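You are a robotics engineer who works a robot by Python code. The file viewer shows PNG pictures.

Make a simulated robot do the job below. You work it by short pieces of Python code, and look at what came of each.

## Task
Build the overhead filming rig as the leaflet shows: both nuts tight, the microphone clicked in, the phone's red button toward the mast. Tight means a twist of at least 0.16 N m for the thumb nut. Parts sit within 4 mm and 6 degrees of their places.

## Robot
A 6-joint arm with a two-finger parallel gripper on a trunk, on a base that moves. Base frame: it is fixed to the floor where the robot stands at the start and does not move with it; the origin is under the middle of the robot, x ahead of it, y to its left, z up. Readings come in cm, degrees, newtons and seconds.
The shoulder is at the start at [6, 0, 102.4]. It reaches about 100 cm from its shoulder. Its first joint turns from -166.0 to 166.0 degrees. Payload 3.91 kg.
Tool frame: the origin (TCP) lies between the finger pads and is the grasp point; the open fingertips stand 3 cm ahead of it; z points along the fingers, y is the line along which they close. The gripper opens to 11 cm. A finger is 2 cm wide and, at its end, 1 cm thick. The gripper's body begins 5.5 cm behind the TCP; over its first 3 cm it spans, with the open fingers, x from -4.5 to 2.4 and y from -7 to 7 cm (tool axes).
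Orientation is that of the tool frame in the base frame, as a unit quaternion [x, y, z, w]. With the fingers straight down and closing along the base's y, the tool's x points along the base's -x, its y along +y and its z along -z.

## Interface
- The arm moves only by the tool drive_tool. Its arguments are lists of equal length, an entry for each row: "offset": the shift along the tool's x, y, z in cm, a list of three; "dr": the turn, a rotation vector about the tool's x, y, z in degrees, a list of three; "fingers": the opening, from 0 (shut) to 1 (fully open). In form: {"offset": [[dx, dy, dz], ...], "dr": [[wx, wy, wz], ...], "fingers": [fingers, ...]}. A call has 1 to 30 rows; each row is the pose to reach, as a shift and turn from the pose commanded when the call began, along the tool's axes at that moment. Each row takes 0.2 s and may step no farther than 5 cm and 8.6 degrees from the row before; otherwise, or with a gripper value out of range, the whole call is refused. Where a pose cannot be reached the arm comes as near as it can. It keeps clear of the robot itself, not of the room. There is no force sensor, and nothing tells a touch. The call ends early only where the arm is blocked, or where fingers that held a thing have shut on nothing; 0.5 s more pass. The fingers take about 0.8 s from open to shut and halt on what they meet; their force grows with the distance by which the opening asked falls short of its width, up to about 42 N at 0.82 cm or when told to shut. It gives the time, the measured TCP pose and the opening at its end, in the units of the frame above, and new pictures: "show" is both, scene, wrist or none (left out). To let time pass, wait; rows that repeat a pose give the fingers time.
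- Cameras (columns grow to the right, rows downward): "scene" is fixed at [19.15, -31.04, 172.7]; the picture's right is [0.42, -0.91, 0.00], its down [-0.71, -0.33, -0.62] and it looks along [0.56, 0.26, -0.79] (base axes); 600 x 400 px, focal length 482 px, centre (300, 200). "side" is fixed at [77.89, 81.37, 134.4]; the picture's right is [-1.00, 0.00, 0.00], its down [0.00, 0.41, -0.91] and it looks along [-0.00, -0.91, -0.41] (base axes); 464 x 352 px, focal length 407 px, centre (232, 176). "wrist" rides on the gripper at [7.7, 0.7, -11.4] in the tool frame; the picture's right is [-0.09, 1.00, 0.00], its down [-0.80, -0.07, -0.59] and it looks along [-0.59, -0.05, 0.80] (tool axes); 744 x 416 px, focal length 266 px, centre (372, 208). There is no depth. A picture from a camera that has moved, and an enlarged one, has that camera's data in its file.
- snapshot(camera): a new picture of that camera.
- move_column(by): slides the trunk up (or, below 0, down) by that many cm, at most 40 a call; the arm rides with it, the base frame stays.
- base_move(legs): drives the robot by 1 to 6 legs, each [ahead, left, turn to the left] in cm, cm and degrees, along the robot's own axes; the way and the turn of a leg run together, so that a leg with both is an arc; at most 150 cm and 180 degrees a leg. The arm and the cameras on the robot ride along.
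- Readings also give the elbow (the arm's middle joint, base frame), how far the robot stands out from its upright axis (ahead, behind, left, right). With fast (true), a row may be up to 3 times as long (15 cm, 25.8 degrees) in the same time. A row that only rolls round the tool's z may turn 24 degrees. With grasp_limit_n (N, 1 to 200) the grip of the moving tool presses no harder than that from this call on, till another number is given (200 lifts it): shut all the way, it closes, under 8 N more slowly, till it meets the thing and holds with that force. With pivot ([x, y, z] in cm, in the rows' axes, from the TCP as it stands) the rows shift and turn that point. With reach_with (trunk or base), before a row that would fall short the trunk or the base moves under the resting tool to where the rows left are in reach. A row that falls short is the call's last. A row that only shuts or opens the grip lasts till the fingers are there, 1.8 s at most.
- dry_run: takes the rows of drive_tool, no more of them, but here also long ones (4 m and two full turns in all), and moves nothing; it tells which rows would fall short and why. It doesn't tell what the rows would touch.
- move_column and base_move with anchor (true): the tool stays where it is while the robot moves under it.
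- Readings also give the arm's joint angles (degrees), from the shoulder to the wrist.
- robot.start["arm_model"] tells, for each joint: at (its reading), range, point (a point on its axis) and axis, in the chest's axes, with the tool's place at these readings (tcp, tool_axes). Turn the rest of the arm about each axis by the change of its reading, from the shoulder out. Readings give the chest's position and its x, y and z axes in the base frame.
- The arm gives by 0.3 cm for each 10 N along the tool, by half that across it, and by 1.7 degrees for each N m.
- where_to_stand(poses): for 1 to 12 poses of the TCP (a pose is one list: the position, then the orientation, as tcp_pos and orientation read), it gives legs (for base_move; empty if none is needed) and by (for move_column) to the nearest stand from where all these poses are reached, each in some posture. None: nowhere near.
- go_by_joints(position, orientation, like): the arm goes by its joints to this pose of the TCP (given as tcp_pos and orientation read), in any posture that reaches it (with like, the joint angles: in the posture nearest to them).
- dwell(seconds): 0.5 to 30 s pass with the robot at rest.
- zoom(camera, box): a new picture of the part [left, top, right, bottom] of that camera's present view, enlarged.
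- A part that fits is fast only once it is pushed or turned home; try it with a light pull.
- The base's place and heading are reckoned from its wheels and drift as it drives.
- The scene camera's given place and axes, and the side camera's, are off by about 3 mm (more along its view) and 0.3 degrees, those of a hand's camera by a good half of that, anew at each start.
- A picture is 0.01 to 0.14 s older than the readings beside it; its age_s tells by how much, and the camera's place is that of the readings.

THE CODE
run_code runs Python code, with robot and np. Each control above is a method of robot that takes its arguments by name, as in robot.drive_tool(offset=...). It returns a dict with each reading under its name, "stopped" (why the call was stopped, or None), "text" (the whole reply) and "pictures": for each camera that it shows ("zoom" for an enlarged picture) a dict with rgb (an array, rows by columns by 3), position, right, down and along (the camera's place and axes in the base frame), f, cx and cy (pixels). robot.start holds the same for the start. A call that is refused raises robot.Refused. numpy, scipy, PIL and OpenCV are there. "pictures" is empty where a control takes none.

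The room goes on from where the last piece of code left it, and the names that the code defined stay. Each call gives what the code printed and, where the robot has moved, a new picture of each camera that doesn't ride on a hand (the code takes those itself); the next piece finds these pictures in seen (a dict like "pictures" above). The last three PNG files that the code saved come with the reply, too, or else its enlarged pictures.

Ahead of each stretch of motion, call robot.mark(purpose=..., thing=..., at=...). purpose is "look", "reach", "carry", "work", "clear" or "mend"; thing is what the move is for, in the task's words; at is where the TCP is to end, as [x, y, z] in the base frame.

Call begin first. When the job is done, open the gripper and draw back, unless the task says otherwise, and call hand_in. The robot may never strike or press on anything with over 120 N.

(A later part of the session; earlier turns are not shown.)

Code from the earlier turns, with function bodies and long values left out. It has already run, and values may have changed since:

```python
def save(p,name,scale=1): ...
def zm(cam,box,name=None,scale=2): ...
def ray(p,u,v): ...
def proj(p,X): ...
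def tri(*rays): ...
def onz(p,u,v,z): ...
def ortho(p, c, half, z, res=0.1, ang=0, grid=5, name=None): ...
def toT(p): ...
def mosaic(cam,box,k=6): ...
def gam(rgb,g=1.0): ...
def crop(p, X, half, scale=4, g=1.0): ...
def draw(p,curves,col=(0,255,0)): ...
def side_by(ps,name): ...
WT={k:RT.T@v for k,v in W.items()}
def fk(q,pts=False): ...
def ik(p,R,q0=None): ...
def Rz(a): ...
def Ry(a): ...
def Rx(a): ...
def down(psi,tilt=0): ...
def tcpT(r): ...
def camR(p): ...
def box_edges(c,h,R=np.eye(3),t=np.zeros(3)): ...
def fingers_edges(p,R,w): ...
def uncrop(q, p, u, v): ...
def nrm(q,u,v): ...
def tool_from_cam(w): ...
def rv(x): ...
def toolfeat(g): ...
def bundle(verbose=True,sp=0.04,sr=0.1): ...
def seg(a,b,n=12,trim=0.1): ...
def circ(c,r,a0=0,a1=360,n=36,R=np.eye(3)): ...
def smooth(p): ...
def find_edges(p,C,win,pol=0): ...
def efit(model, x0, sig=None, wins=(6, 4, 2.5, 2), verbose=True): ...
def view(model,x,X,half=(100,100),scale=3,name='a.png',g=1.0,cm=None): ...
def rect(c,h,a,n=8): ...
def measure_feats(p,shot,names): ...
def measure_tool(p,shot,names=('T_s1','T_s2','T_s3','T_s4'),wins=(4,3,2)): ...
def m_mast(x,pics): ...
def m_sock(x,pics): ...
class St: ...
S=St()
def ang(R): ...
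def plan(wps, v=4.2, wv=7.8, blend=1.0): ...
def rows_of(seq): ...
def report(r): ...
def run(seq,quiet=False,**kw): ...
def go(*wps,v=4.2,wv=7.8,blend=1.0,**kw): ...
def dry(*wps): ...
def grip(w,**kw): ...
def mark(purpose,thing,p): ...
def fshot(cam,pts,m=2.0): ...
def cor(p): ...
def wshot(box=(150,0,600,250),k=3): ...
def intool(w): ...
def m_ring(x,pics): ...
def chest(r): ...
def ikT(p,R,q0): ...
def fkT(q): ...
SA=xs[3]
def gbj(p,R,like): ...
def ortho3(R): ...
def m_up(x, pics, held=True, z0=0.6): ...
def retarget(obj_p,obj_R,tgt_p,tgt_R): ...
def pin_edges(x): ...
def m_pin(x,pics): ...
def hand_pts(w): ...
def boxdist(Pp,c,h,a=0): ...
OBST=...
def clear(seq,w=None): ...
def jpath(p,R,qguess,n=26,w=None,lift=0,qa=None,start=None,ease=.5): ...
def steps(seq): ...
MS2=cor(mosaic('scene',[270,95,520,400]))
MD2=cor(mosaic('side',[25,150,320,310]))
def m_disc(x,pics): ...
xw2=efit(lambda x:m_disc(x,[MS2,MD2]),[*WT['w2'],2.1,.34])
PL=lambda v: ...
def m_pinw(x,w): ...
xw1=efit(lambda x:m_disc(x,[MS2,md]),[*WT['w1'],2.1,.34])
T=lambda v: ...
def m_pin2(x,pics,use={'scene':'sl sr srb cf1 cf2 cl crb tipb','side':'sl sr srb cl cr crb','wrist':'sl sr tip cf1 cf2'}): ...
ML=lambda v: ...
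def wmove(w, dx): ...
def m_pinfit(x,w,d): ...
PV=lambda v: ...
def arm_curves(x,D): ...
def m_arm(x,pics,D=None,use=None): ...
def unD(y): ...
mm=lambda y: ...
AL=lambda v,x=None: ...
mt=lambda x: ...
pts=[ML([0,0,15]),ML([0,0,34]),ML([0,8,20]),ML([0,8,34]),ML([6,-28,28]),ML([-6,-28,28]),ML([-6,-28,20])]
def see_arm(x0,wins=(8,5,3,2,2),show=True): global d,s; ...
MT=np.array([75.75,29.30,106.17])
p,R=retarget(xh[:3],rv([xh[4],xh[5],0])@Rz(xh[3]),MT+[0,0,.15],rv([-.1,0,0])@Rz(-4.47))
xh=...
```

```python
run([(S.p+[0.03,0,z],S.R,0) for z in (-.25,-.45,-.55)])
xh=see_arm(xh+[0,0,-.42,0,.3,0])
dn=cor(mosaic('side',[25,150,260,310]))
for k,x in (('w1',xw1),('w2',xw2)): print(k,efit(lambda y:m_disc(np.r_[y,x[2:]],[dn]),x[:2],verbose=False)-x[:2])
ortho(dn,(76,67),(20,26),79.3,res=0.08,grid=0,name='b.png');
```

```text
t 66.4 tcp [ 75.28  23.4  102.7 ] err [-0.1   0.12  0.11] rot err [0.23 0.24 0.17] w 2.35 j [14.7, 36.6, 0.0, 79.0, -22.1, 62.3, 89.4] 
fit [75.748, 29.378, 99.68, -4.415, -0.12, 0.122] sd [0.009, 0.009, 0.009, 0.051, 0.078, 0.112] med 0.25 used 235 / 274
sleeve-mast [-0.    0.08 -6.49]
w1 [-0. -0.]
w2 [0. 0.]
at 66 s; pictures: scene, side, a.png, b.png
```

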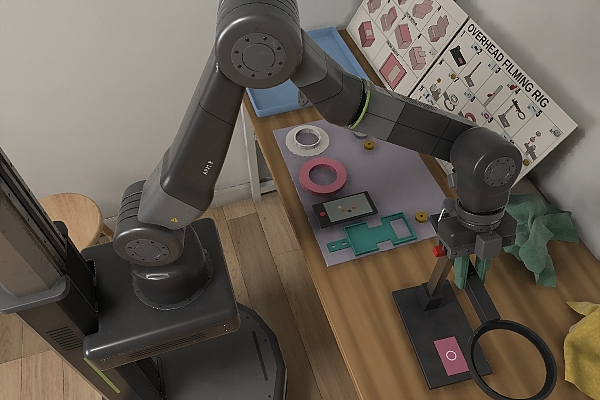

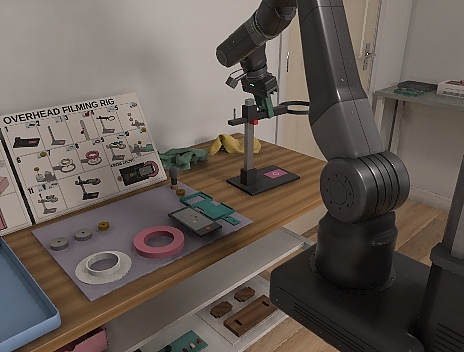

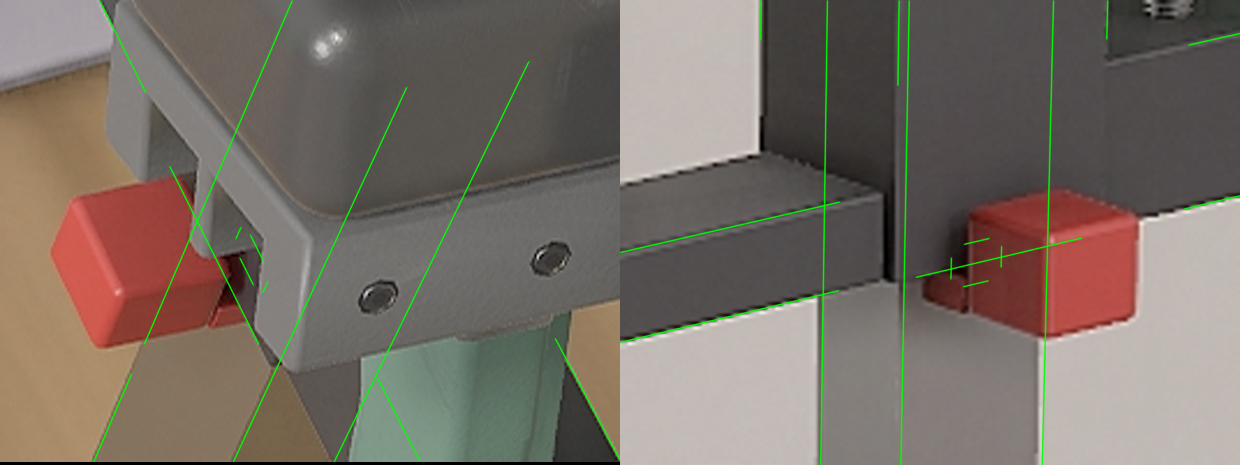

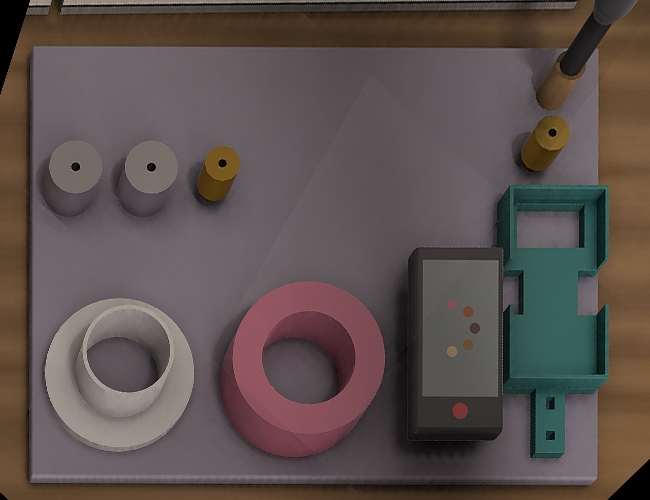

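```python
def cyl(p,a,b,r,n=10):
    a=np.array(a,float);b=np.array(b,float); v=np.cross(b-a,a-p['position']); v*=r/np.linalg.norm(v); return [(p,seg(a+v,b+v,n,0)),(p,seg(a-v,b-v,n,0))]
f=lambda y:[m for p in (MS2,MD2) for m in cyl(p,AL([y[0],y[1],1.6]),AL([y[0],y[1],4.5]),y[2],20)]
st1=efit(f,[0,5.6,.3],wins=(4,3,2))
f=lambda y:[m for p in (MS2,MD2) for m in cyl(p,AL([y[0],y[1],2.5]),AL([y[0],y[1],3.6]),y[2],12)]
st2=efit(f,[0,-4,.3],wins=(4,3,2))
OBST['arm']=(ML([0,-3.8,21.6]),[1.2,11,1.1],SA); OBST['sleeve']=(ML([0,0,22.9]),[1.35,1.75,2.4],SA); OBST['stud']=(ML([0,5.6,23]),[.3,.3,2.5],SA); OBST['ring']=(ML([0,-21,21.1]),[6.5,6.5,.6],SA)
mark('clear','arm',S.p+[0,0,8])
grip(5.6)
Rw=down(-90); pw=np.r_[xw2[:2],78.56+3.12]
seq=plan([(S.p+[0,1,8],None,None,3.5),(S.p+[0,15,8.5],None,None),(pw+[0,-3,8],Rw,None),(pw+[0,0,2.0],Rw,None,3)])
clear(seq); print(len(seq),steps(seq))
mark('reach','weight',pw)
run(seq)
w=wshot((290,60,460,230),4); w['ws']=2
x=efit(lambda x:[(w,circ(xw2[:3]+x,2.1,30,150,20)),(w,circ(xw2[:3]+x,2.1,230,310,20)),(w,circ(xw2[:3]+x,.335,n=20))],[0,0,0],[1,1,.1],wins=(8,5,3,2))
save(draw(w,[circ(xw2[:3]+x,2.1)]),'a.png',.7)
s=fshot('scene',pts,2); d=fshot('side',pts,2)
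xr_=efit(lambda x:m_arm(x,[s]),np.r_[xh[:2],99.68,SA,.3,0],[.3,.3,.02,1,.5,.2])
RIGS=s
```

```text
fit [0.126, 5.666, 0.216] sd [0.009, 0.008, 0.006] med 0.08 used 80 / 80
fit [0.118, -3.959, 0.22] sd [0.011, 0.011, 0.008] med 0.06 used 45 / 48
t 67.3 tcp [ 75.14  23.25 102.57] err [-0.24 -0.03 -0.02] rot err [0.13 0.01 0.11] w 5.57 j [14.7, 36.6, 0.0, 79.2, -22.3, 61.9, 89.7] 
clearance {'mast': (1.8, 0), 'table': (2.1, 20), 'mic': (13.5, 11), 'leaf': (9.0, 20), 'leaf2': (12.4, 18), 'tray': (11.9, 20), 'arm': (1.5, 0), 'sleeve': (2.9, 0), 'stud': (3.5, 5), 'ring': (6.6, 0)}
21 (np.float64(4.151882454649162), np.float64(1.866490781944672))
t 72.5 tcp [81.88 81.19 83.69] err [-0.    0.05  0.01] rot err [0.08 0.21 0.17] w 5.57 j [-35.2, 62.0, 0.0, 59.0, 0.1, 59.0, 124.9] 
cam-tool err [0.14, 0.0, -0.07] rot [0.01 0.02 0.09]
fit [-0.106, -0.08, 0.102] sd [0.014, 0.024, 0.048] med 0.14 used 59 / 60
fit [76.068, 29.52, 99.241, -5.643, -1.007, -0.008] sd [0.043, 0.042, 0.077, 0.099, 0.165, 0.163] med 0.28 used 130 / 212
at 73 s; pictures: scene, side, a.png
```

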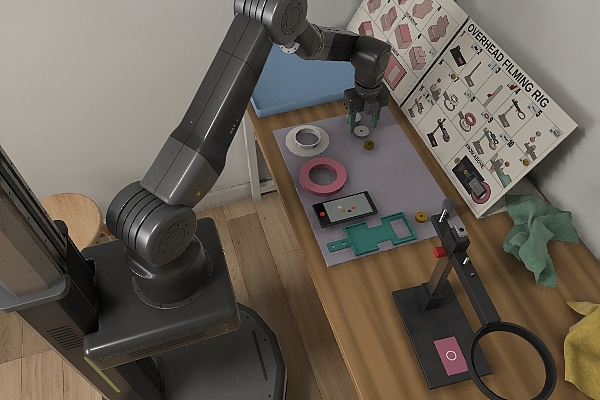

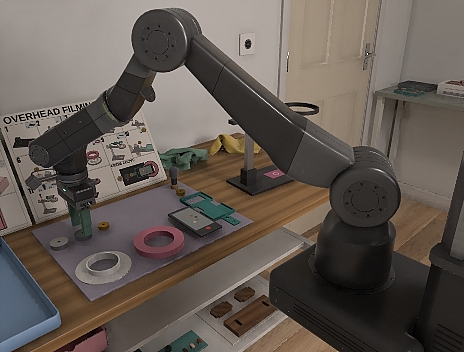

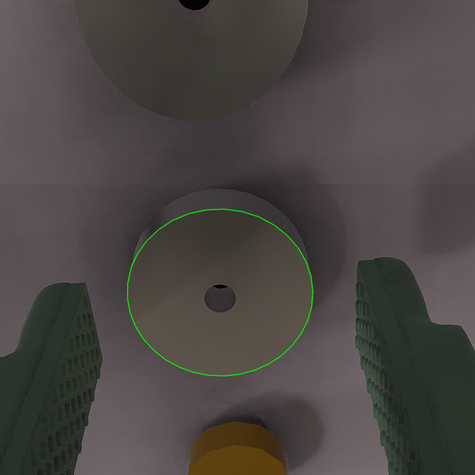

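```python
xoff=x.copy()
def score(M,win=1.5): return sum(find_edges(p,C,win)[2].sum() for p,C in M)
c=[(score(m_arm(x0,[s])),x0) for x0 in [np.r_[75.74,29.3-dv,99.68,SA+dy,t,0] for dv in (0,.05,.1,.15,.2) for t in (0,.3,.6,.9,1.2) for dy in (-.6,-.3,0,.3,.6)]]
x0=max(c,key=lambda a:a[0])[1]; print(x0)
xr_=efit(lambda x:m_arm(x,[s])+m_arm(x,[d],use={'side':'ro'}),x0,[.3,.3,.02,1,.5,.2],wins=(3,2,2))
view(m_arm(xr_,[s])+cyl(s,AL([0,5.6,1.2],xr_),AL([0,5.6,4.8],xr_),.3)+cyl(s,AL([0,-4,2.2],xr_),AL([0,-4,3.8],xr_),.3),None,AL([0,-1,2],xr_),cm=(7,8),name='a.png',g=.7)
M=[m for p in (MS2,MD2) for m in cyl(p,AL([0,5.6,1.2]),AL([0,5.6,4.0]),.3)+[(p,circ(AL([0,5.6,4.9]),.18))]]
view(M,None,AL([0,5.6,3.8]),cm=(1.5,1.5),name='b.png')
```

```text
[75.74 29.15 99.68 -4.44  0.9   0.  ]
fit [75.809, 29.165, 99.637, -4.497, 1.007, 0.077] sd [0.018, 0.008, 0.025, 0.048, 0.06, 0.131] med 0.25 used 192 / 236
at 73 s; pictures: a.png, b.png
```

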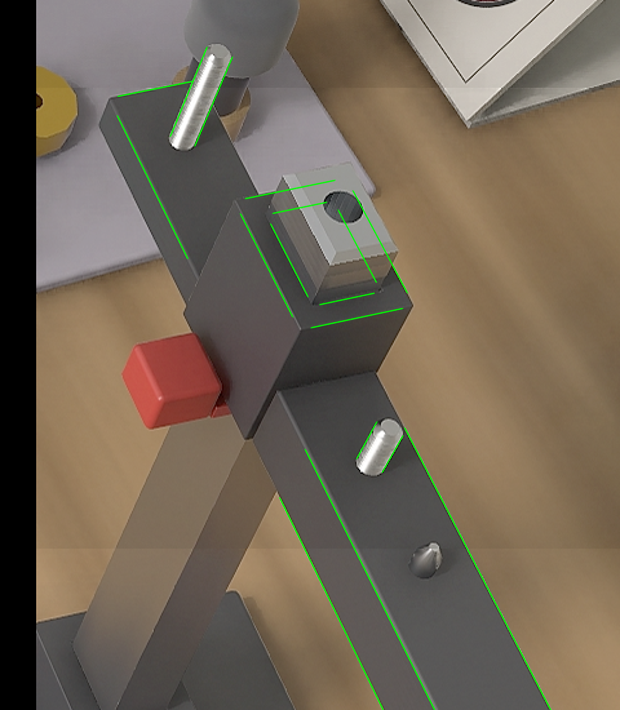

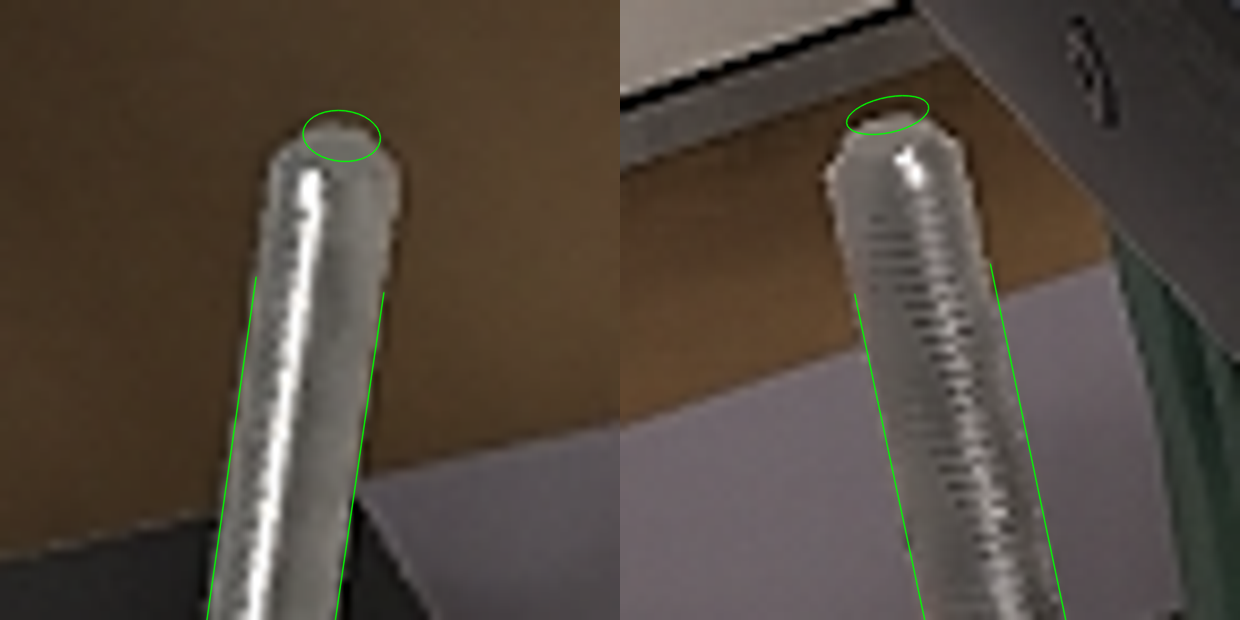

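```python
xr_=np.r_[75.78,29.16,99.67,-4.5,1.0,-0.05]
AR=lambda x:rv([x[4],x[5],0])@Rz(x[3])
go((pw+[-.1,-.08,.05],Rw,5.6),v=1.3,blend=.3)
grip(0)
def m_wtop(c,w,R=np.eye(3),r=2.1,rh=.335): return [(w,circ(c,r,30,150,20,R)),(w,circ(c,r,230,310,20,R)),(w,circ(c,rh,n=20,R=R))]
w=wshot((290,60,460,230),4); w['ws']=2
x=efit(lambda x:m_wtop(x,w),xw2[:3]+xoff,[1,1,.05],wins=(8,5,3,2)); w_t=S.R.T@(x-[0,0,1.2]-S.p); print('weight bottom in tool',w_t)
assert 3.7<S.r['width']<4.3
Rq=AR(xr_)@down(-90); tip=AL([0,5.6,4.82],xr_); pq=tip+[0,0,.5]-Rq@w_t
seq=plan([(S.p+[0,0,4],None,None,3),(pq+[1,12,1.5],Rq,None),(pq+[0,1,1.8],Rq,None,3),(pq,Rq,None,1.2)])
clear(seq,4.2)
mark('carry','weight',pq-[0,0,4.2])
run(seq)
w=wshot((290,60,460,230),4); w['ws']=2
ptl=[ML([0,9,20]),ML([0,-3,20]),ML([0,9,30]),ML([0,-3,30])]
s=fshot('scene',pts,3); d=fshot('side',pts,3)
c=S.p+S.R@w_t
M=[(p,circ(c+[0,0,z],2.1)) for p in (s,d) for z in (0,1.2)]+[m for p in (s,d) for m in cyl(p,AL([0,5.6,1.2],xr_),tip,.3)]+m_wtop(c+[0,0,1.2],w)+m_arm(xr_,[w],use={'wrist':'t+ t- te so0'})
view(M,None,c+[0,0,-.5],cm=(4,4.5),name='a.png',g=.7)
```

```text
t 73.6 tcp [81.8  81.26 81.6 ] err [ 0.01  0.2  -0.13] rot err [0.08 0.21 0.17] w 5.57 j [-35.2, 63.4, 0.0, 59.6, 0.1, 57.0, 124.9] 
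t 74.6 tcp [81.71 81.23 81.78] err [-0.08  0.16  0.05] rot err [-0.02  0.25  0.17] w 3.95 j [-35.3, 63.4, 0.0, 59.5, 0.0, 57.1, 125.0] 
cam-tool err [-0.07, 0.04, -0.07] rot [-0.08  0.1   0.05]
fit [81.798, 81.054, 79.795] sd [0.012, 0.021, 0.038] med 0.13 used 60 / 60
weight bottom in tool [-0.01  0.01  3.14]
clearance {'mast': (3.4, 18), 'table': (1.0, 0), 'mic': (14.8, 8), 'leaf': (8.8, 0), 'leaf2': (12.5, 0), 'tray': (10.8, 0), 'arm': (3.4, 18), 'sleeve': (2.8, 18), 'stud': (1.8, 18), 'ring': (19.4, 18)}
t 79.4 tcp [ 76.    34.62 108.25] err [-0.2   0.01  0.03] rot err [ 0.04 -0.15  0.06] w 3.95 j [9.8, 31.1, 0.0, 71.8, 1.1, 77.2, 84.4] 
cam-tool err [-0.12, 0.09, 0.09] rot [ 0.04 -0.13 -0.11]
at 79 s; pictures: scene, side, a.png
```

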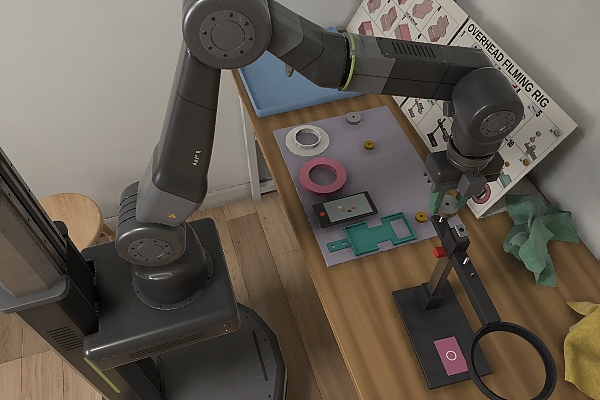

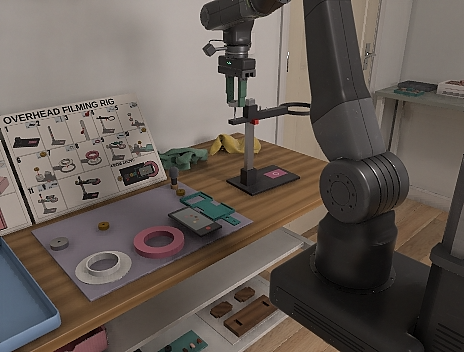

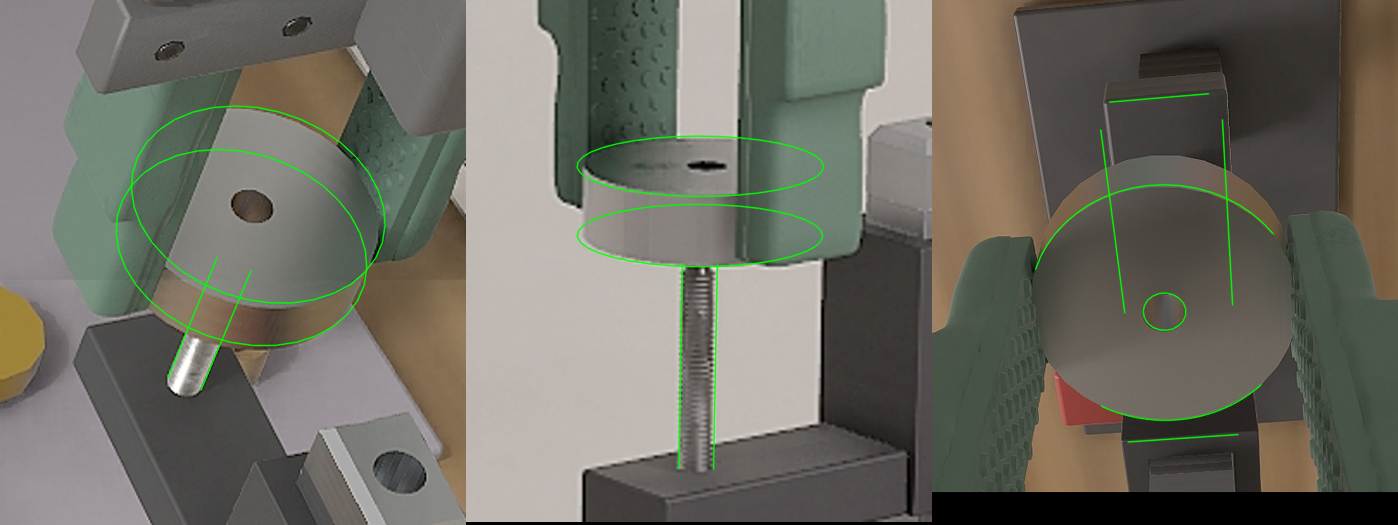

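```python
U4={'scene':'so1 so2 so3 b+ b- t- te be ro ri bb- tb-','side':'so0 so1 b- t- te teb tb- bb- sv0 sv2'}
xr_=efit(lambda x:m_arm(x,[s,d],use=U4),xr_,wins=(3,2,2))
def m_wheld(c,s,d,R,r=2.1,rh=.335,th=1.2):
    c=np.array(c); top=c+R@[0,0,th]
    return [(s,circ(top,rh,n=24,R=R)),(s,circ(top,r,230,320,14,R)),(s,circ(top,r,45,90,8,R)),(d,circ(top,rh,n=16,R=R)),(d,circ(c,r,70,140,14,R)),(d,circ(top,r,70,140,14,R)),cyl(d,c+R@[0,0,.2],c+R@[0,0,1.],r,6)[0]]
def see_weight(c,wins=(7,4,2,2)):
    R=AR(xr_); x=efit(lambda x:m_wheld(x,s,d,R),c,wins=wins); off=R.T@(x-AL([0,5.6,4.82],xr_)); print('bottom - tip',off.round(3).tolist())
    view(m_wheld(x,s,d,R)+[m for p in (s,d) for m in cyl(p,AL([0,5.6,1.2],xr_),AL([0,5.6,4.82],xr_),.3)],None,x,cm=(3.2,2.4),name='a.png',g=.7); return x,off
x,off=see_weight(c+[-.1,0,0])
if abs(off[:2]).max()<.4:
    dl=AR(xr_)@(np.array([0,0,.15])-off)
    run([(S.p+dl*[1,1,.5],S.R,0),(S.p+dl,S.R,0)])
    s=fshot('scene',ptl,3); d=fshot('side',ptl,3); x,off=see_weight(x+dl)
```

```text
fit [75.785, 29.154, 99.689, -4.495, 1.055, 0.207] sd [0.009, 0.009, 0.009, 0.051, 0.076, 0.126] med 0.27 used 262 / 292
fit [76.085, 34.634, 105.094] sd [0.015, 0.008, 0.008] med 0.24 used 94 / 96
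bottom - tip [-0.158, -0.016, 0.484]
t 79.9 tcp [ 76.2   34.63 108.01] err [-0.17  0.01  0.12] rot err [ 0.08 -0.05  0.07] w 3.95 j [9.8, 31.4, 0.0, 71.8, 1.1, 76.9, 84.4] 
fit [76.246, 34.627, 104.854] sd [0.012, 0.008, 0.008] med 0.24 used 94 / 96
bottom - tip [0.005, -0.015, 0.244]
at 80 s; pictures: scene, side, a.png
```

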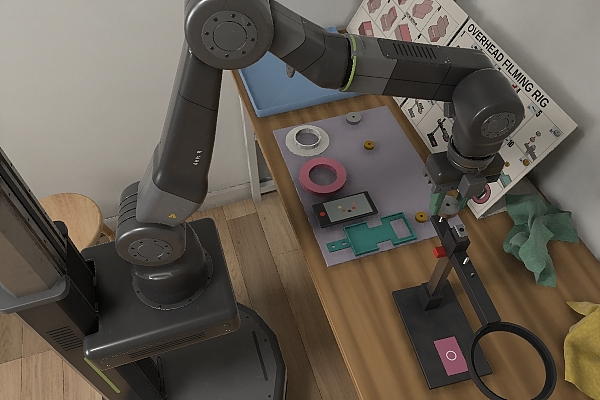

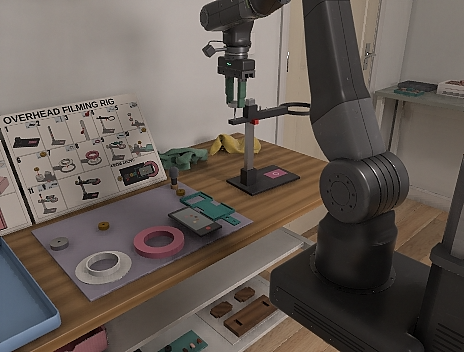

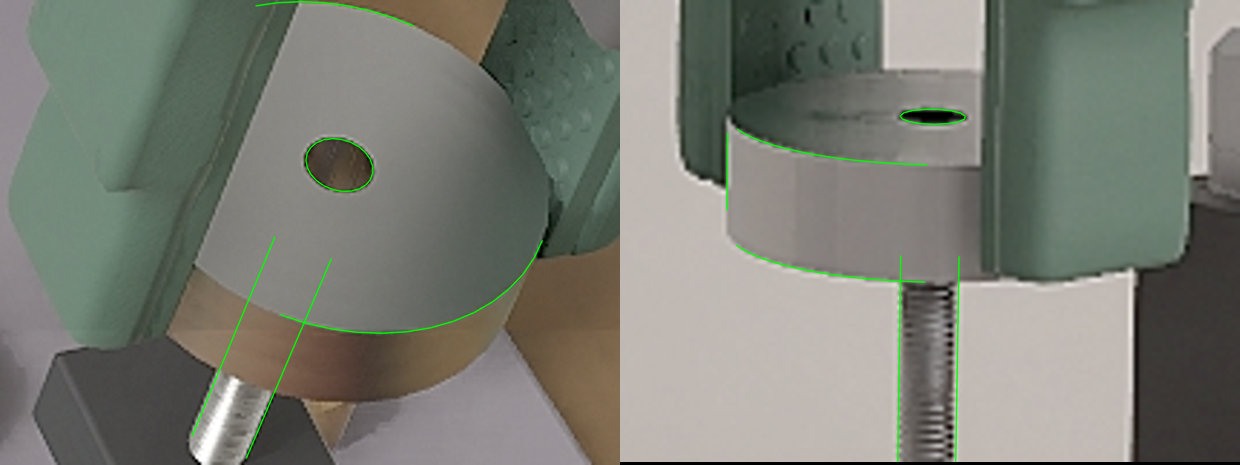

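```python
ax=AR(xr_)[:,2]; P_w1=S.p.copy(); off_w1=off.copy()
run([(S.p-ax*z,S.R,0) for z in (.2,.45,.8)])
s=fshot('scene',ptl,3); d=fshot('side',ptl,3); x,off=see_weight(x-ax*.8)
if off[2]<-.45:
    rem=off[2]+4.82-1.2
    run([(S.p-ax*rem*t,S.R,0) for t in (.2,.45,.7,.9,1)])
    s=fshot('scene',ptl,3); d=fshot('side',ptl,3); x,off=see_weight(x-ax*rem)
```

```text
t 81.0 tcp [ 76.21  34.71 107.12] err [-0.14  0.08  0.03] rot err [ 0.08 -0.05  0.07] w 3.95 j [9.8, 31.8, 0.0, 72.6, 1.1, 75.6, 84.4] 
fit [76.24, 34.603, 103.966] sd [0.013, 0.008, 0.008] med 0.22 used 94 / 96
bottom - tip [0.005, -0.056, -0.643]
t 82.2 tcp [ 76.2   34.75 104.15] err [-0.15  0.06  0.04] rot err [ 0.08 -0.05  0.07] w 3.95 j [9.8, 33.6, 0.0, 75.1, 1.1, 71.5, 84.3] 
fit [76.26, 34.635, 100.994] sd [0.013, 0.008, 0.009] med 0.22 used 89 / 96
bottom - tip [0.038, -0.076, -3.615]
at 82 s; pictures: scene, side, a.png
```

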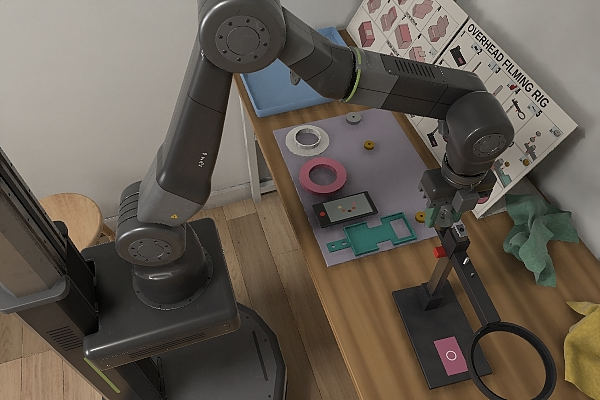

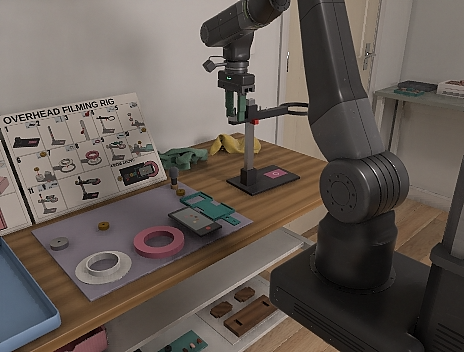

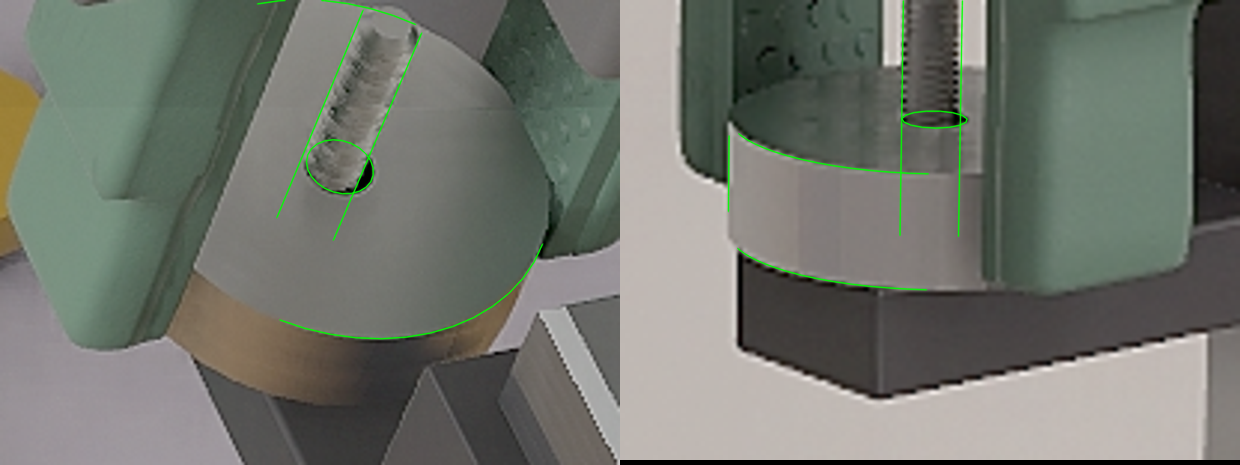

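```python
s=fshot('scene',[xw1[:3]],3.5); d=fshot('side',[xw1[:3]],3.5)
y=efit(lambda y:m_disc(np.r_[y,xw1[3:]],[s,d]),xw1[:3]); print(y-xw1[:3]); assert abs(y-xw1[:3]).max()<.1 and score(m_disc(xw1,[d]))>35
mark('clear','weight',S.p+[0,0,5])
grip(5.6)
Rw=down(-90); pw=np.r_[xw1[:2],78.56+3.12]+[-.1,-.08,.05]
seq=plan([(S.p+[0,.5,3],None,None,2.5),(S.p+[0,10,4],None,None),(pw+[0,-3,7],Rw,None),(pw+[0,0,2.5],Rw,None,3),(pw,Rw,None,1.5)])
clear(seq)
mark('reach','weight',pw)
run(seq)
w=wshot((290,60,460,230),4); w['ws']=2
x=efit(lambda x:m_wtop(x,w),S.p+S.R@[0,0,1.94],[1,1,.05],wins=(8,5,3,2)); w_t=S.R.T@(x-[0,0,1.2]-S.p); print('weight bottom in tool',w_t)
assert abs(w_t[:2]).max()<.3 and score(m_wtop(x,w),3)>40
grip(0)
w=wshot((290,60,460,230),4); w['ws']=2
x=efit(lambda x:m_wtop(x,w),x,[1,1,.05],wins=(8,5,3,2)); w_t=S.R.T@(x-[0,0,1.2]-S.p); print('weight bottom in tool',w_t)
assert 3.7<S.r['width']<4.3
s=fshot('scene',pts,3)
x1=efit(lambda x:m_arm(x,[s],use={'scene':'so1 so2 so3 b+ b- be ro ri bb-'}),xr_,[.02,.3,.02,.3,.5,.05],wins=(4,3,2))
tip=AL([0,5.6,4.82],x1); pq=tip+[0.14,0.03,.35]-Rq@w_t
seq=plan([(S.p+[0,0,4],None,None,3),(pq+[1,12,1.5],Rq,None),(pq+[0,1,1.8],Rq,None,3),(pq,Rq,None,1.2)])
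mark('carry','weight',pq-[0,0,2.8])
run(seq)
s=fshot('scene',pts,3); d=fshot('side',pts,3)
U4={'scene':'so1 so2 so3 b+ b- be ro ri bb-','side':'so0 so1 b- teb tb- bb- sv2'}
xr_=efit(lambda x:m_arm(x,[s,d],use=U4),x1,wins=(3,2,2))
x,off=see_weight(S.p+S.R@w_t+[-.14,0,0])
```

```text
fit [81.91, 87.151, 79.753] sd [0.011, 0.008, 0.009] med 0.01 used 104 / 104
[ 0. -0. -0.]
t 83.0 tcp [ 76.23  34.73 104.17] err [-0.11  0.04  0.06] rot err [0.13 0.06 0.07] w 5.64 j [9.8, 33.6, 0.0, 75.0, 1.2, 71.6, 84.3] 
clearance {'mast': (3.7, 0), 'table': (0.2, 19), 'mic': (14.5, 7), 'leaf': (8.6, 19), 'leaf2': (12.5, 16), 'tray': (6.9, 18), 'arm': (1.4, 0), 'sleeve': (3.0, 0), 'stud': (2.3, 0), 'ring': (18.0, 0)}
t 87.9 tcp [81.71 87.23 81.62] err [-0.1   0.15 -0.11] rot err [ 0.11 -0.04  0.06] w 5.64 j [-39.4, 66.9, 0.0, 51.9, 0.1, 61.1, 129.3] 
cam-tool err [-0.13, 0.04, -0.07] rot [ 0.09 -0.1   0.02]
fit [82.019, 87.019, 79.888] sd [0.012, 0.023, 0.041] med 0.13 used 59 / 60
weight bottom in tool [-0.05  0.21  3.04]
t 88.9 tcp [81.71 87.24 81.66] err [-0.1   0.17 -0.07] rot err [-0.02  0.26  0.06] w 3.94 j [-39.4, 66.9, 0.0, 51.7, 0.1, 61.4, 129.3] 
cam-tool err [0.02, 0.14, -0.04] rot [-0.05  0.1  -0.01]
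fit [81.815, 87.047, 79.872] sd [0.012, 0.021, 0.038] med 0.12 used 60 / 60
weight bottom in tool [-0.03  0.01  3.06]
fit [75.807, 29.176, 99.628, -4.442, 1.036, -0.082] sd [0.029, 0.015, 0.05, 0.105, 0.189, 0.14] med 0.27 used 139 / 154
t 93.9 tcp [ 76.31  34.76 107.75] err [-0.06  0.08 -0.21] rot err [-0.13  0.04  0.17] w 3.94 j [9.6, 31.6, 0.0, 71.7, 0.9, 76.7, 84.6] 
fit [75.783, 29.164, 99.676, -4.458, 1.034, 0.037] sd [0.014, 0.009, 0.01, 0.061, 0.078, 0.124] med 0.26 used 213 / 236
fit [76.407, 34.612, 104.793] sd [0.013, 0.008, 0.008] med 0.24 used 94 / 96
bottom - tip [0.189, -0.029, 0.199]
at 94 s; pictures: scene, side, a.png
```

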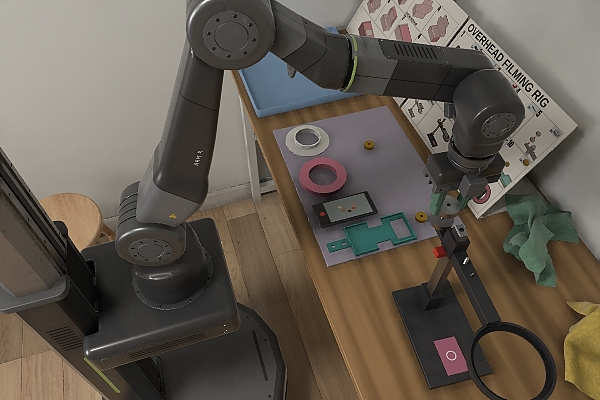

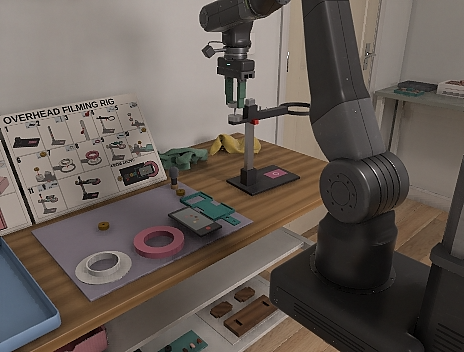

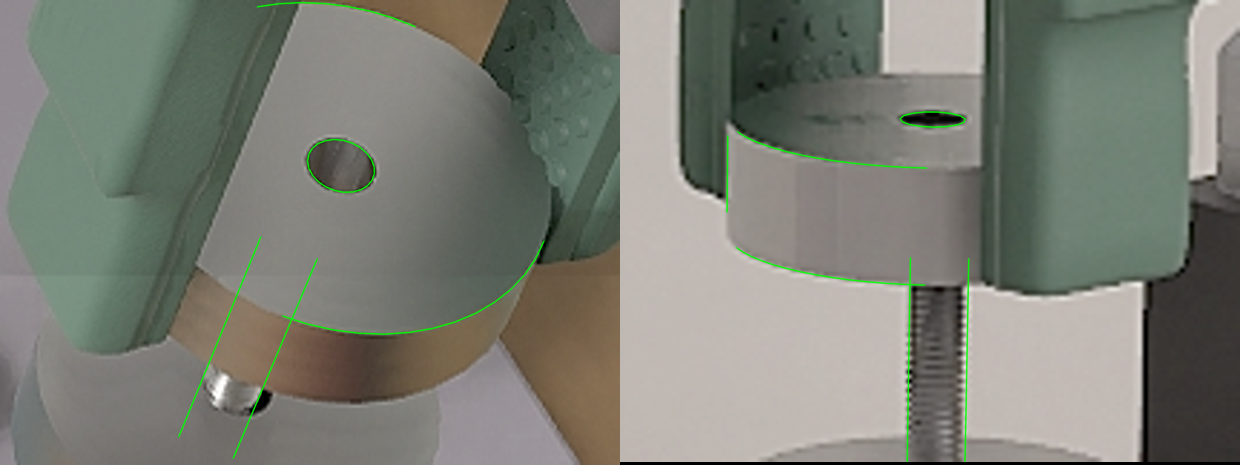

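```python
dl=AR(xr_)@(np.array([0,0.02,.15])-off)
run([(S.p+dl,S.R,0)])
s=fshot('scene',ptl,3); d=fshot('side',ptl,3); x,off=see_weight(x+dl)
if abs(off[:2]).max()<.07:
    c=-AR(xr_)@[off[0],off[1]-.03,0]
    run([(S.p+c-ax*z,S.R,0) for z in (.2,.45,.8)])
    s=fshot('scene',ptl,3); d=fshot('side',ptl,3); x,off=see_weight(x-ax*.8)
    if off[2]<-.45:
        rem=off[2]+4.82-2.4
        run([(S.p-ax*rem*t,S.R,0) for t in (.3,.65,.9,1)])
        s=fshot('scene',ptl,3); d=fshot('side',ptl,3); x,off=see_weight(x-ax*rem)
sn=fshot('scene',[WT['nut1']],3.5); dn=fshot('side',[WT['nut1']],3.5)
view([(p,circ(WT['nut1'],.31)) for p in (sn,dn)],None,WT['nut1']-[0,0,.7],cm=(2.2,1.9),name='b.png',g=.7)
```

```text
t 94.5 tcp [ 76.05  35.02 107.77] err [-0.13  0.28 -0.14] rot err [-0.13  0.04  0.17] w 3.94 j [9.6, 31.4, 0.0, 72.2, 0.9, 76.5, 84.6] 
fit [76.199, 34.706, 104.799] sd [0.013, 0.008, 0.008] med 0.22 used 94 / 96
bottom - tip [-0.026, 0.048, 0.202]
t 95.4 tcp [ 76.19  34.81 107.06] err [-0.01  0.08 -0.05] rot err [-0.13  0.04  0.17] w 3.94 j [9.6, 31.8, 0.0, 72.8, 0.9, 75.5, 84.6] 
fit [76.178, 34.707, 104.062] sd [0.012, 0.008, 0.008] med 0.24 used 94 / 96
bottom - tip [-0.045, 0.035, -0.535]
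t 96.6 tcp [ 76.09  34.72 105.21] err [-0.11 -0.05 -0.01] rot err [-0.13  0.04  0.17] w 3.94 j [9.6, 32.7, 0.0, 74.6, 0.9, 72.8, 84.5] 
fit [76.106, 34.706, 102.178] sd [0.011, 0.009, 0.01] med 0.22 used 81 / 96
bottom - tip [-0.113, -0.006, -2.418]
at 97 s; pictures: scene, side, a.png, b.png
```

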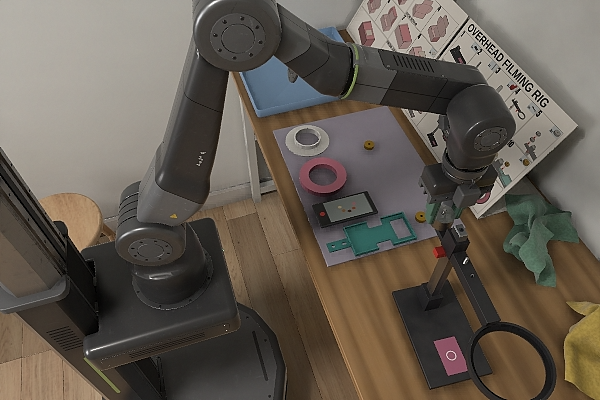

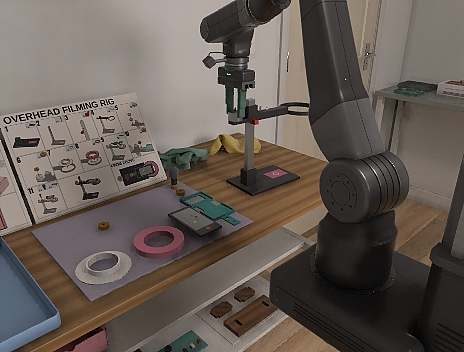

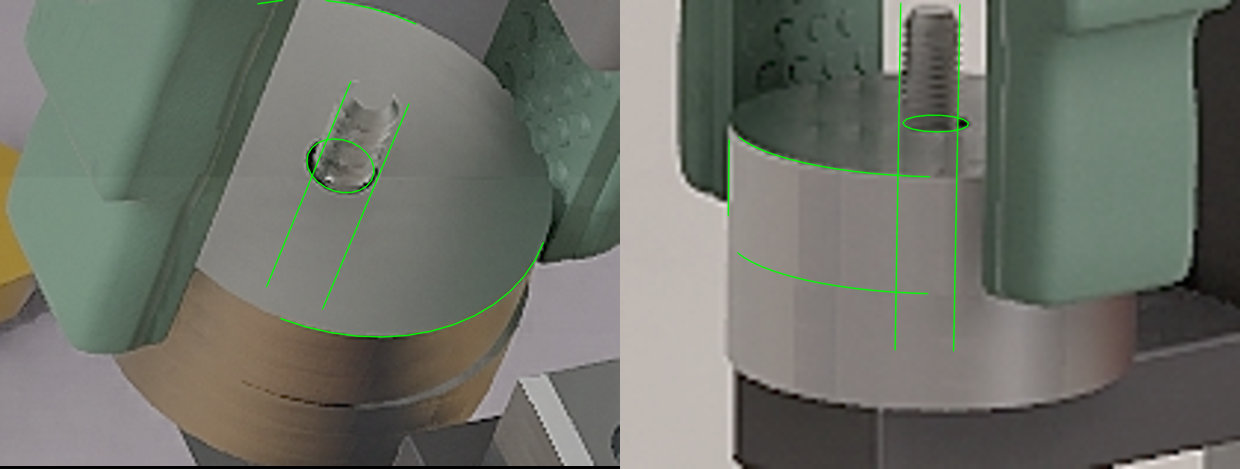

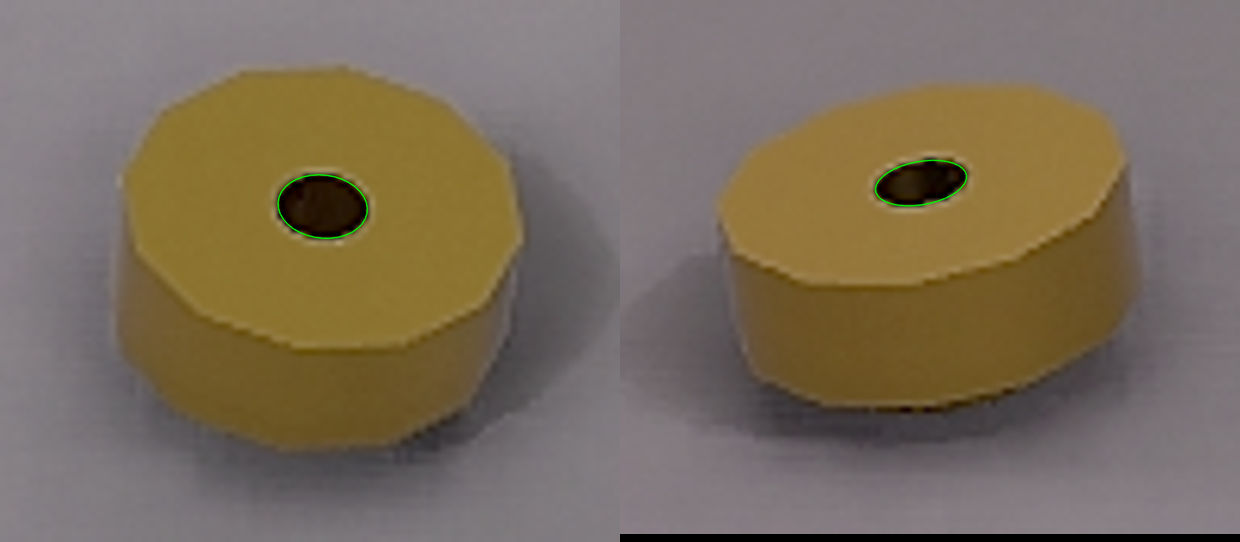

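```python
def poly(c,r,a,R=np.eye(3),idx=range(12),n=4):
    # a: direction of a flat's normal
    V=lambda t:np.array(c)+R@[r*np.cos(np.radians(t)),r*np.sin(np.radians(t)),0]
    return [seg(V(a+30*i-15),V(a+30*i+15),n,.2) for i in idx]
def m_nut(x,pics): return [(p,c) for p in pics for c in poly(x[:3],x[4],x[3])+[circ(x[:3],.31,n=16)]]
def fit_nut(c,pics):
    best=None
    for a in (0,10,20):
        x=efit(lambda x:m_nut(x,pics),[*c,a,1.4],[1,1,1,30,.05],wins=(3,2,2,2),verbose=False)
        e=np.concatenate([((proj(p,C)-T[0])*T[1]).sum(1) for p,C in m_nut(x,pics) for T in [find_edges(p,C,2)]]); sc=np.mean(np.minimum(abs(e),1))
        if best is None or sc<best[0]: best=(sc,x)
    print(best); return best[1]
xn=fit_nut(WT['nut1'],[sn,dn])
psi=30+((xn[3]+15)%30-15); Rn=down(psi); pn=np.r_[xn[:2],78.56+3.4]+[0,-.08,0]
mark('clear','weight',S.p+[0,0,4])
grip(5.2)
seq=plan([(S.p+[0,.5,2.5],None,None,2.5),(S.p+[0,7,3.5],down(-75),4.0),(pn+[0,-2,6],Rn,None),(pn+[0,0,2.2],Rn,None,3),(pn,Rn,None,1.5)])
clear(seq); print(len(seq),psi)
mark('reach','thumb nut',pn)
run(seq)
w=wshot((310,100,440,200),6); w['ws']=3
def nut_in_wrist(w,c,a,R=np.eye(3),idx=(0,1,2,4,5,6,7,8,10,11),wins=(8,5,3,2)):
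    f=lambda x:[(w,C) for C in poly(x[:3],xn[4],x[3],R,idx,5)+[circ(x[:3],.31,n=16,R=R)]]
    x=efit(f,[*c,a],[1,1,.05,10],wins=wins); save(draw(w,[C for _,C in f(x)]),'a.png',.7)
    t=S.R.T@(x[:3]-S.p); print('nut top in tool',t); return x,t
x,n_t=nut_in_wrist(w,xn[:3],psi)
```

```text
(np.float64(0.07812499994308555), array([81.87, 75.63, 79.95, 14.68,  1.41]))
t 97.5 tcp [ 76.12  34.7  105.23] err [-0.08 -0.07  0.01] rot err [-0.13  0.04  0.17] w 5.23 j [9.6, 32.8, 0.0, 74.5, 0.9, 72.9, 84.5] 
clearance {'mast': (3.8, 0), 'table': (0.4, 23), 'mic': (12.4, 12), 'leaf': (8.5, 23), 'leaf2': (11.8, 21), 'tray': (14.8, 23), 'arm': (1.7, 0), 'sleeve': (3.1, 0), 'stud': (2.2, 1), 'ring': (18.7, 0)}
24 44.68032111540866
t 103.4 tcp [81.71 75.64 81.84] err [-0.16  0.09 -0.12] rot err [-0.    0.16 -0.04] w 4.02 j [-31.0, 60.7, 0.0, 65.6, 0.1, 53.7, -13.7] 
cam-tool err [-0.05, -0.04, 0.02] rot [ 0.1   0.16 -0.28]
fit [81.85, 75.607, 80.073, 44.849] sd [0.022, 0.019, 0.049, 1.839] med 0.07 used 59 / 66
nut top in tool [-0.03  0.05  1.89]
at 103 s; pictures: scene, side, a.png
```

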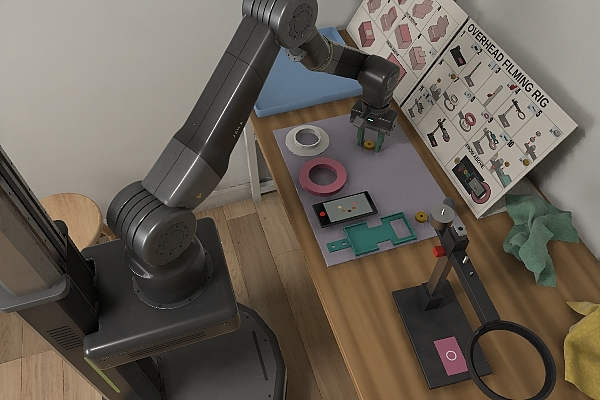

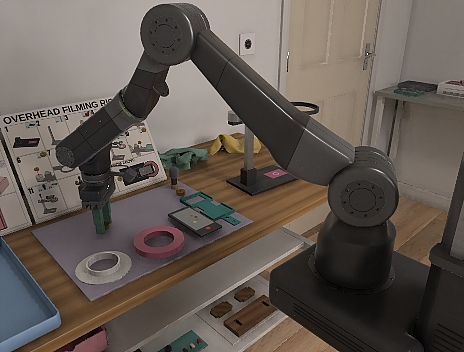

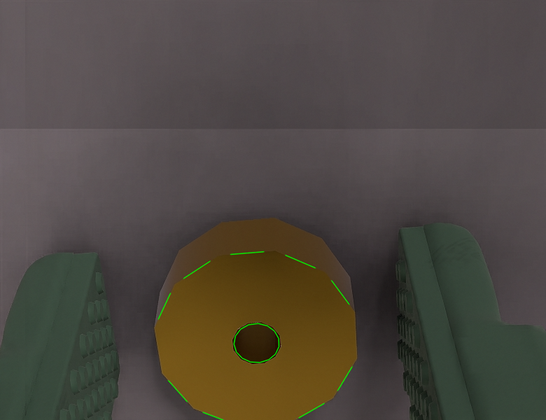

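```python
grip(0)
w=wshot((310,125,434,225),6); w['ws']=3
x,n_t=nut_in_wrist(w,x[:3],psi)
s=fshot('scene',pts+[WT['lab_a'],WT['lab_d'],ML([-6,4,0])],3)
x1=efit(lambda x:m_arm(x,[s],use={'scene':'so1 so2 so3 b+ b- be ro ri bb-'}),xr_,[.02,.3,.005,.3,.5,.05],wins=(4,3,2))
xwt=efit(lambda x:[(s,circ([x[0],x[1],AL([0,5.6,3.6],xr_)[2]],2.1,R=AR(xr_)))],AL([0,5.6,3.6],xr_)[:2]); print(xwt-AL([0,5.6,3.6],xr_)[:2])
LAB0=efit(lambda x:[(s,c) for c in rect([x[0],x[1],79.15],(2.25,3.5),x[2])[:3]],[*WT['lab'][:2],SA])
PSI=155
Rq=AR(xr_)@down(PSI); tip=AL([0,5.6,4.82],xr_); nb_t=n_t+[0,0,1.4]; pq=tip+[0.05,0,.55]-Rq@nb_t
seq=plan([(S.p+[0,0,4],None,None,3),(pq+[1,10,1.5],AR(xr_)@down(PSI-15),None),(pq+[0,1,1.8],Rq,None,3),(pq,Rq,None,1.2)])
clear(seq,2.8); print(len(seq)); txt=robot.dry_run(**rows_of(seq))['text']; print(txt); assert txt.startswith('every')
mark('carry','thumb nut',pq-[0,0,.7])
run(seq)
w=wshot((270,40,480,240),4); w['ws']=2
s=fshot('scene',pts,3); d=fshot('side',pts,3)
c=S.p+S.R@n_t; Rr=AR(xr_)
M=[(p,C) for p in (s,d,w) for C in poly(c,1.41,PSI,Rr)+[circ(c,.31),circ(AL([0,5.6,3.6],xr_),2.1)]]+[m for p in (s,d) for m in cyl(p,AL([0,5.6,3.6],xr_),tip,.3)]
view(M,None,c+[0,0,-1.2],cm=(3,3.3),name='a.png',g=.7)
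```

```text
t 104.1 tcp [81.75 75.63 81.83] err [-0.11  0.08 -0.13] rot err [-0.09  0.24 -0.04] w 2.63 j [-30.9, 60.8, 0.0, 65.4, 0.0, 53.9, -13.7] 
cam-tool err [0.01, -0.06, 0.01] rot [ 0.04  0.22 -0.27]
fit [81.912, 75.608, 80.088, 44.953] sd [0.019, 0.016, 0.041, 1.654] med 0.0 used 66 / 66
nut top in tool [-0.07  0.01  1.87]
fit [75.774, 29.346, 99.6, -4.461, 0.508, -0.224] sd [0.023, 0.014, 0.04, 0.094, 0.171, 0.136] med 0.25 used 142 / 154
fit [76.069, 34.817] sd [0.009, 0.011] med 0.06 used 36 / 36
[-0.15  0.14]
fit [74.785, 17.34, -4.439] sd [0.012, 0.01, 0.346] med 0.23 used 24 / 24
clearance {'mast': (1.6, 19), 'table': (1.2, 0), 'mic': (13.4, 8), 'leaf': (8.7, 0), 'leaf2': (11.8, 0), 'tray': (15.1, 0), 'arm': (3.5, 19), 'sleeve': (1.3, 19), 'stud': (1.2, 19), 'ring': (17.8, 19)}
20
every row is in reach
t 109.2 tcp [ 76.21  34.67 108.43] err [-0.13  0.1   0.01] rot err [0.23 0.05 0.03] w 2.62 j [9.9, 31.4, 0.0, 71.2, 1.3, 77.6, -160.7] 
cam-tool err [-0.07, 0.06, -0.15] rot [ 0.17  0.05 -0.18]
at 109 s; pictures: scene, side, a.png
```

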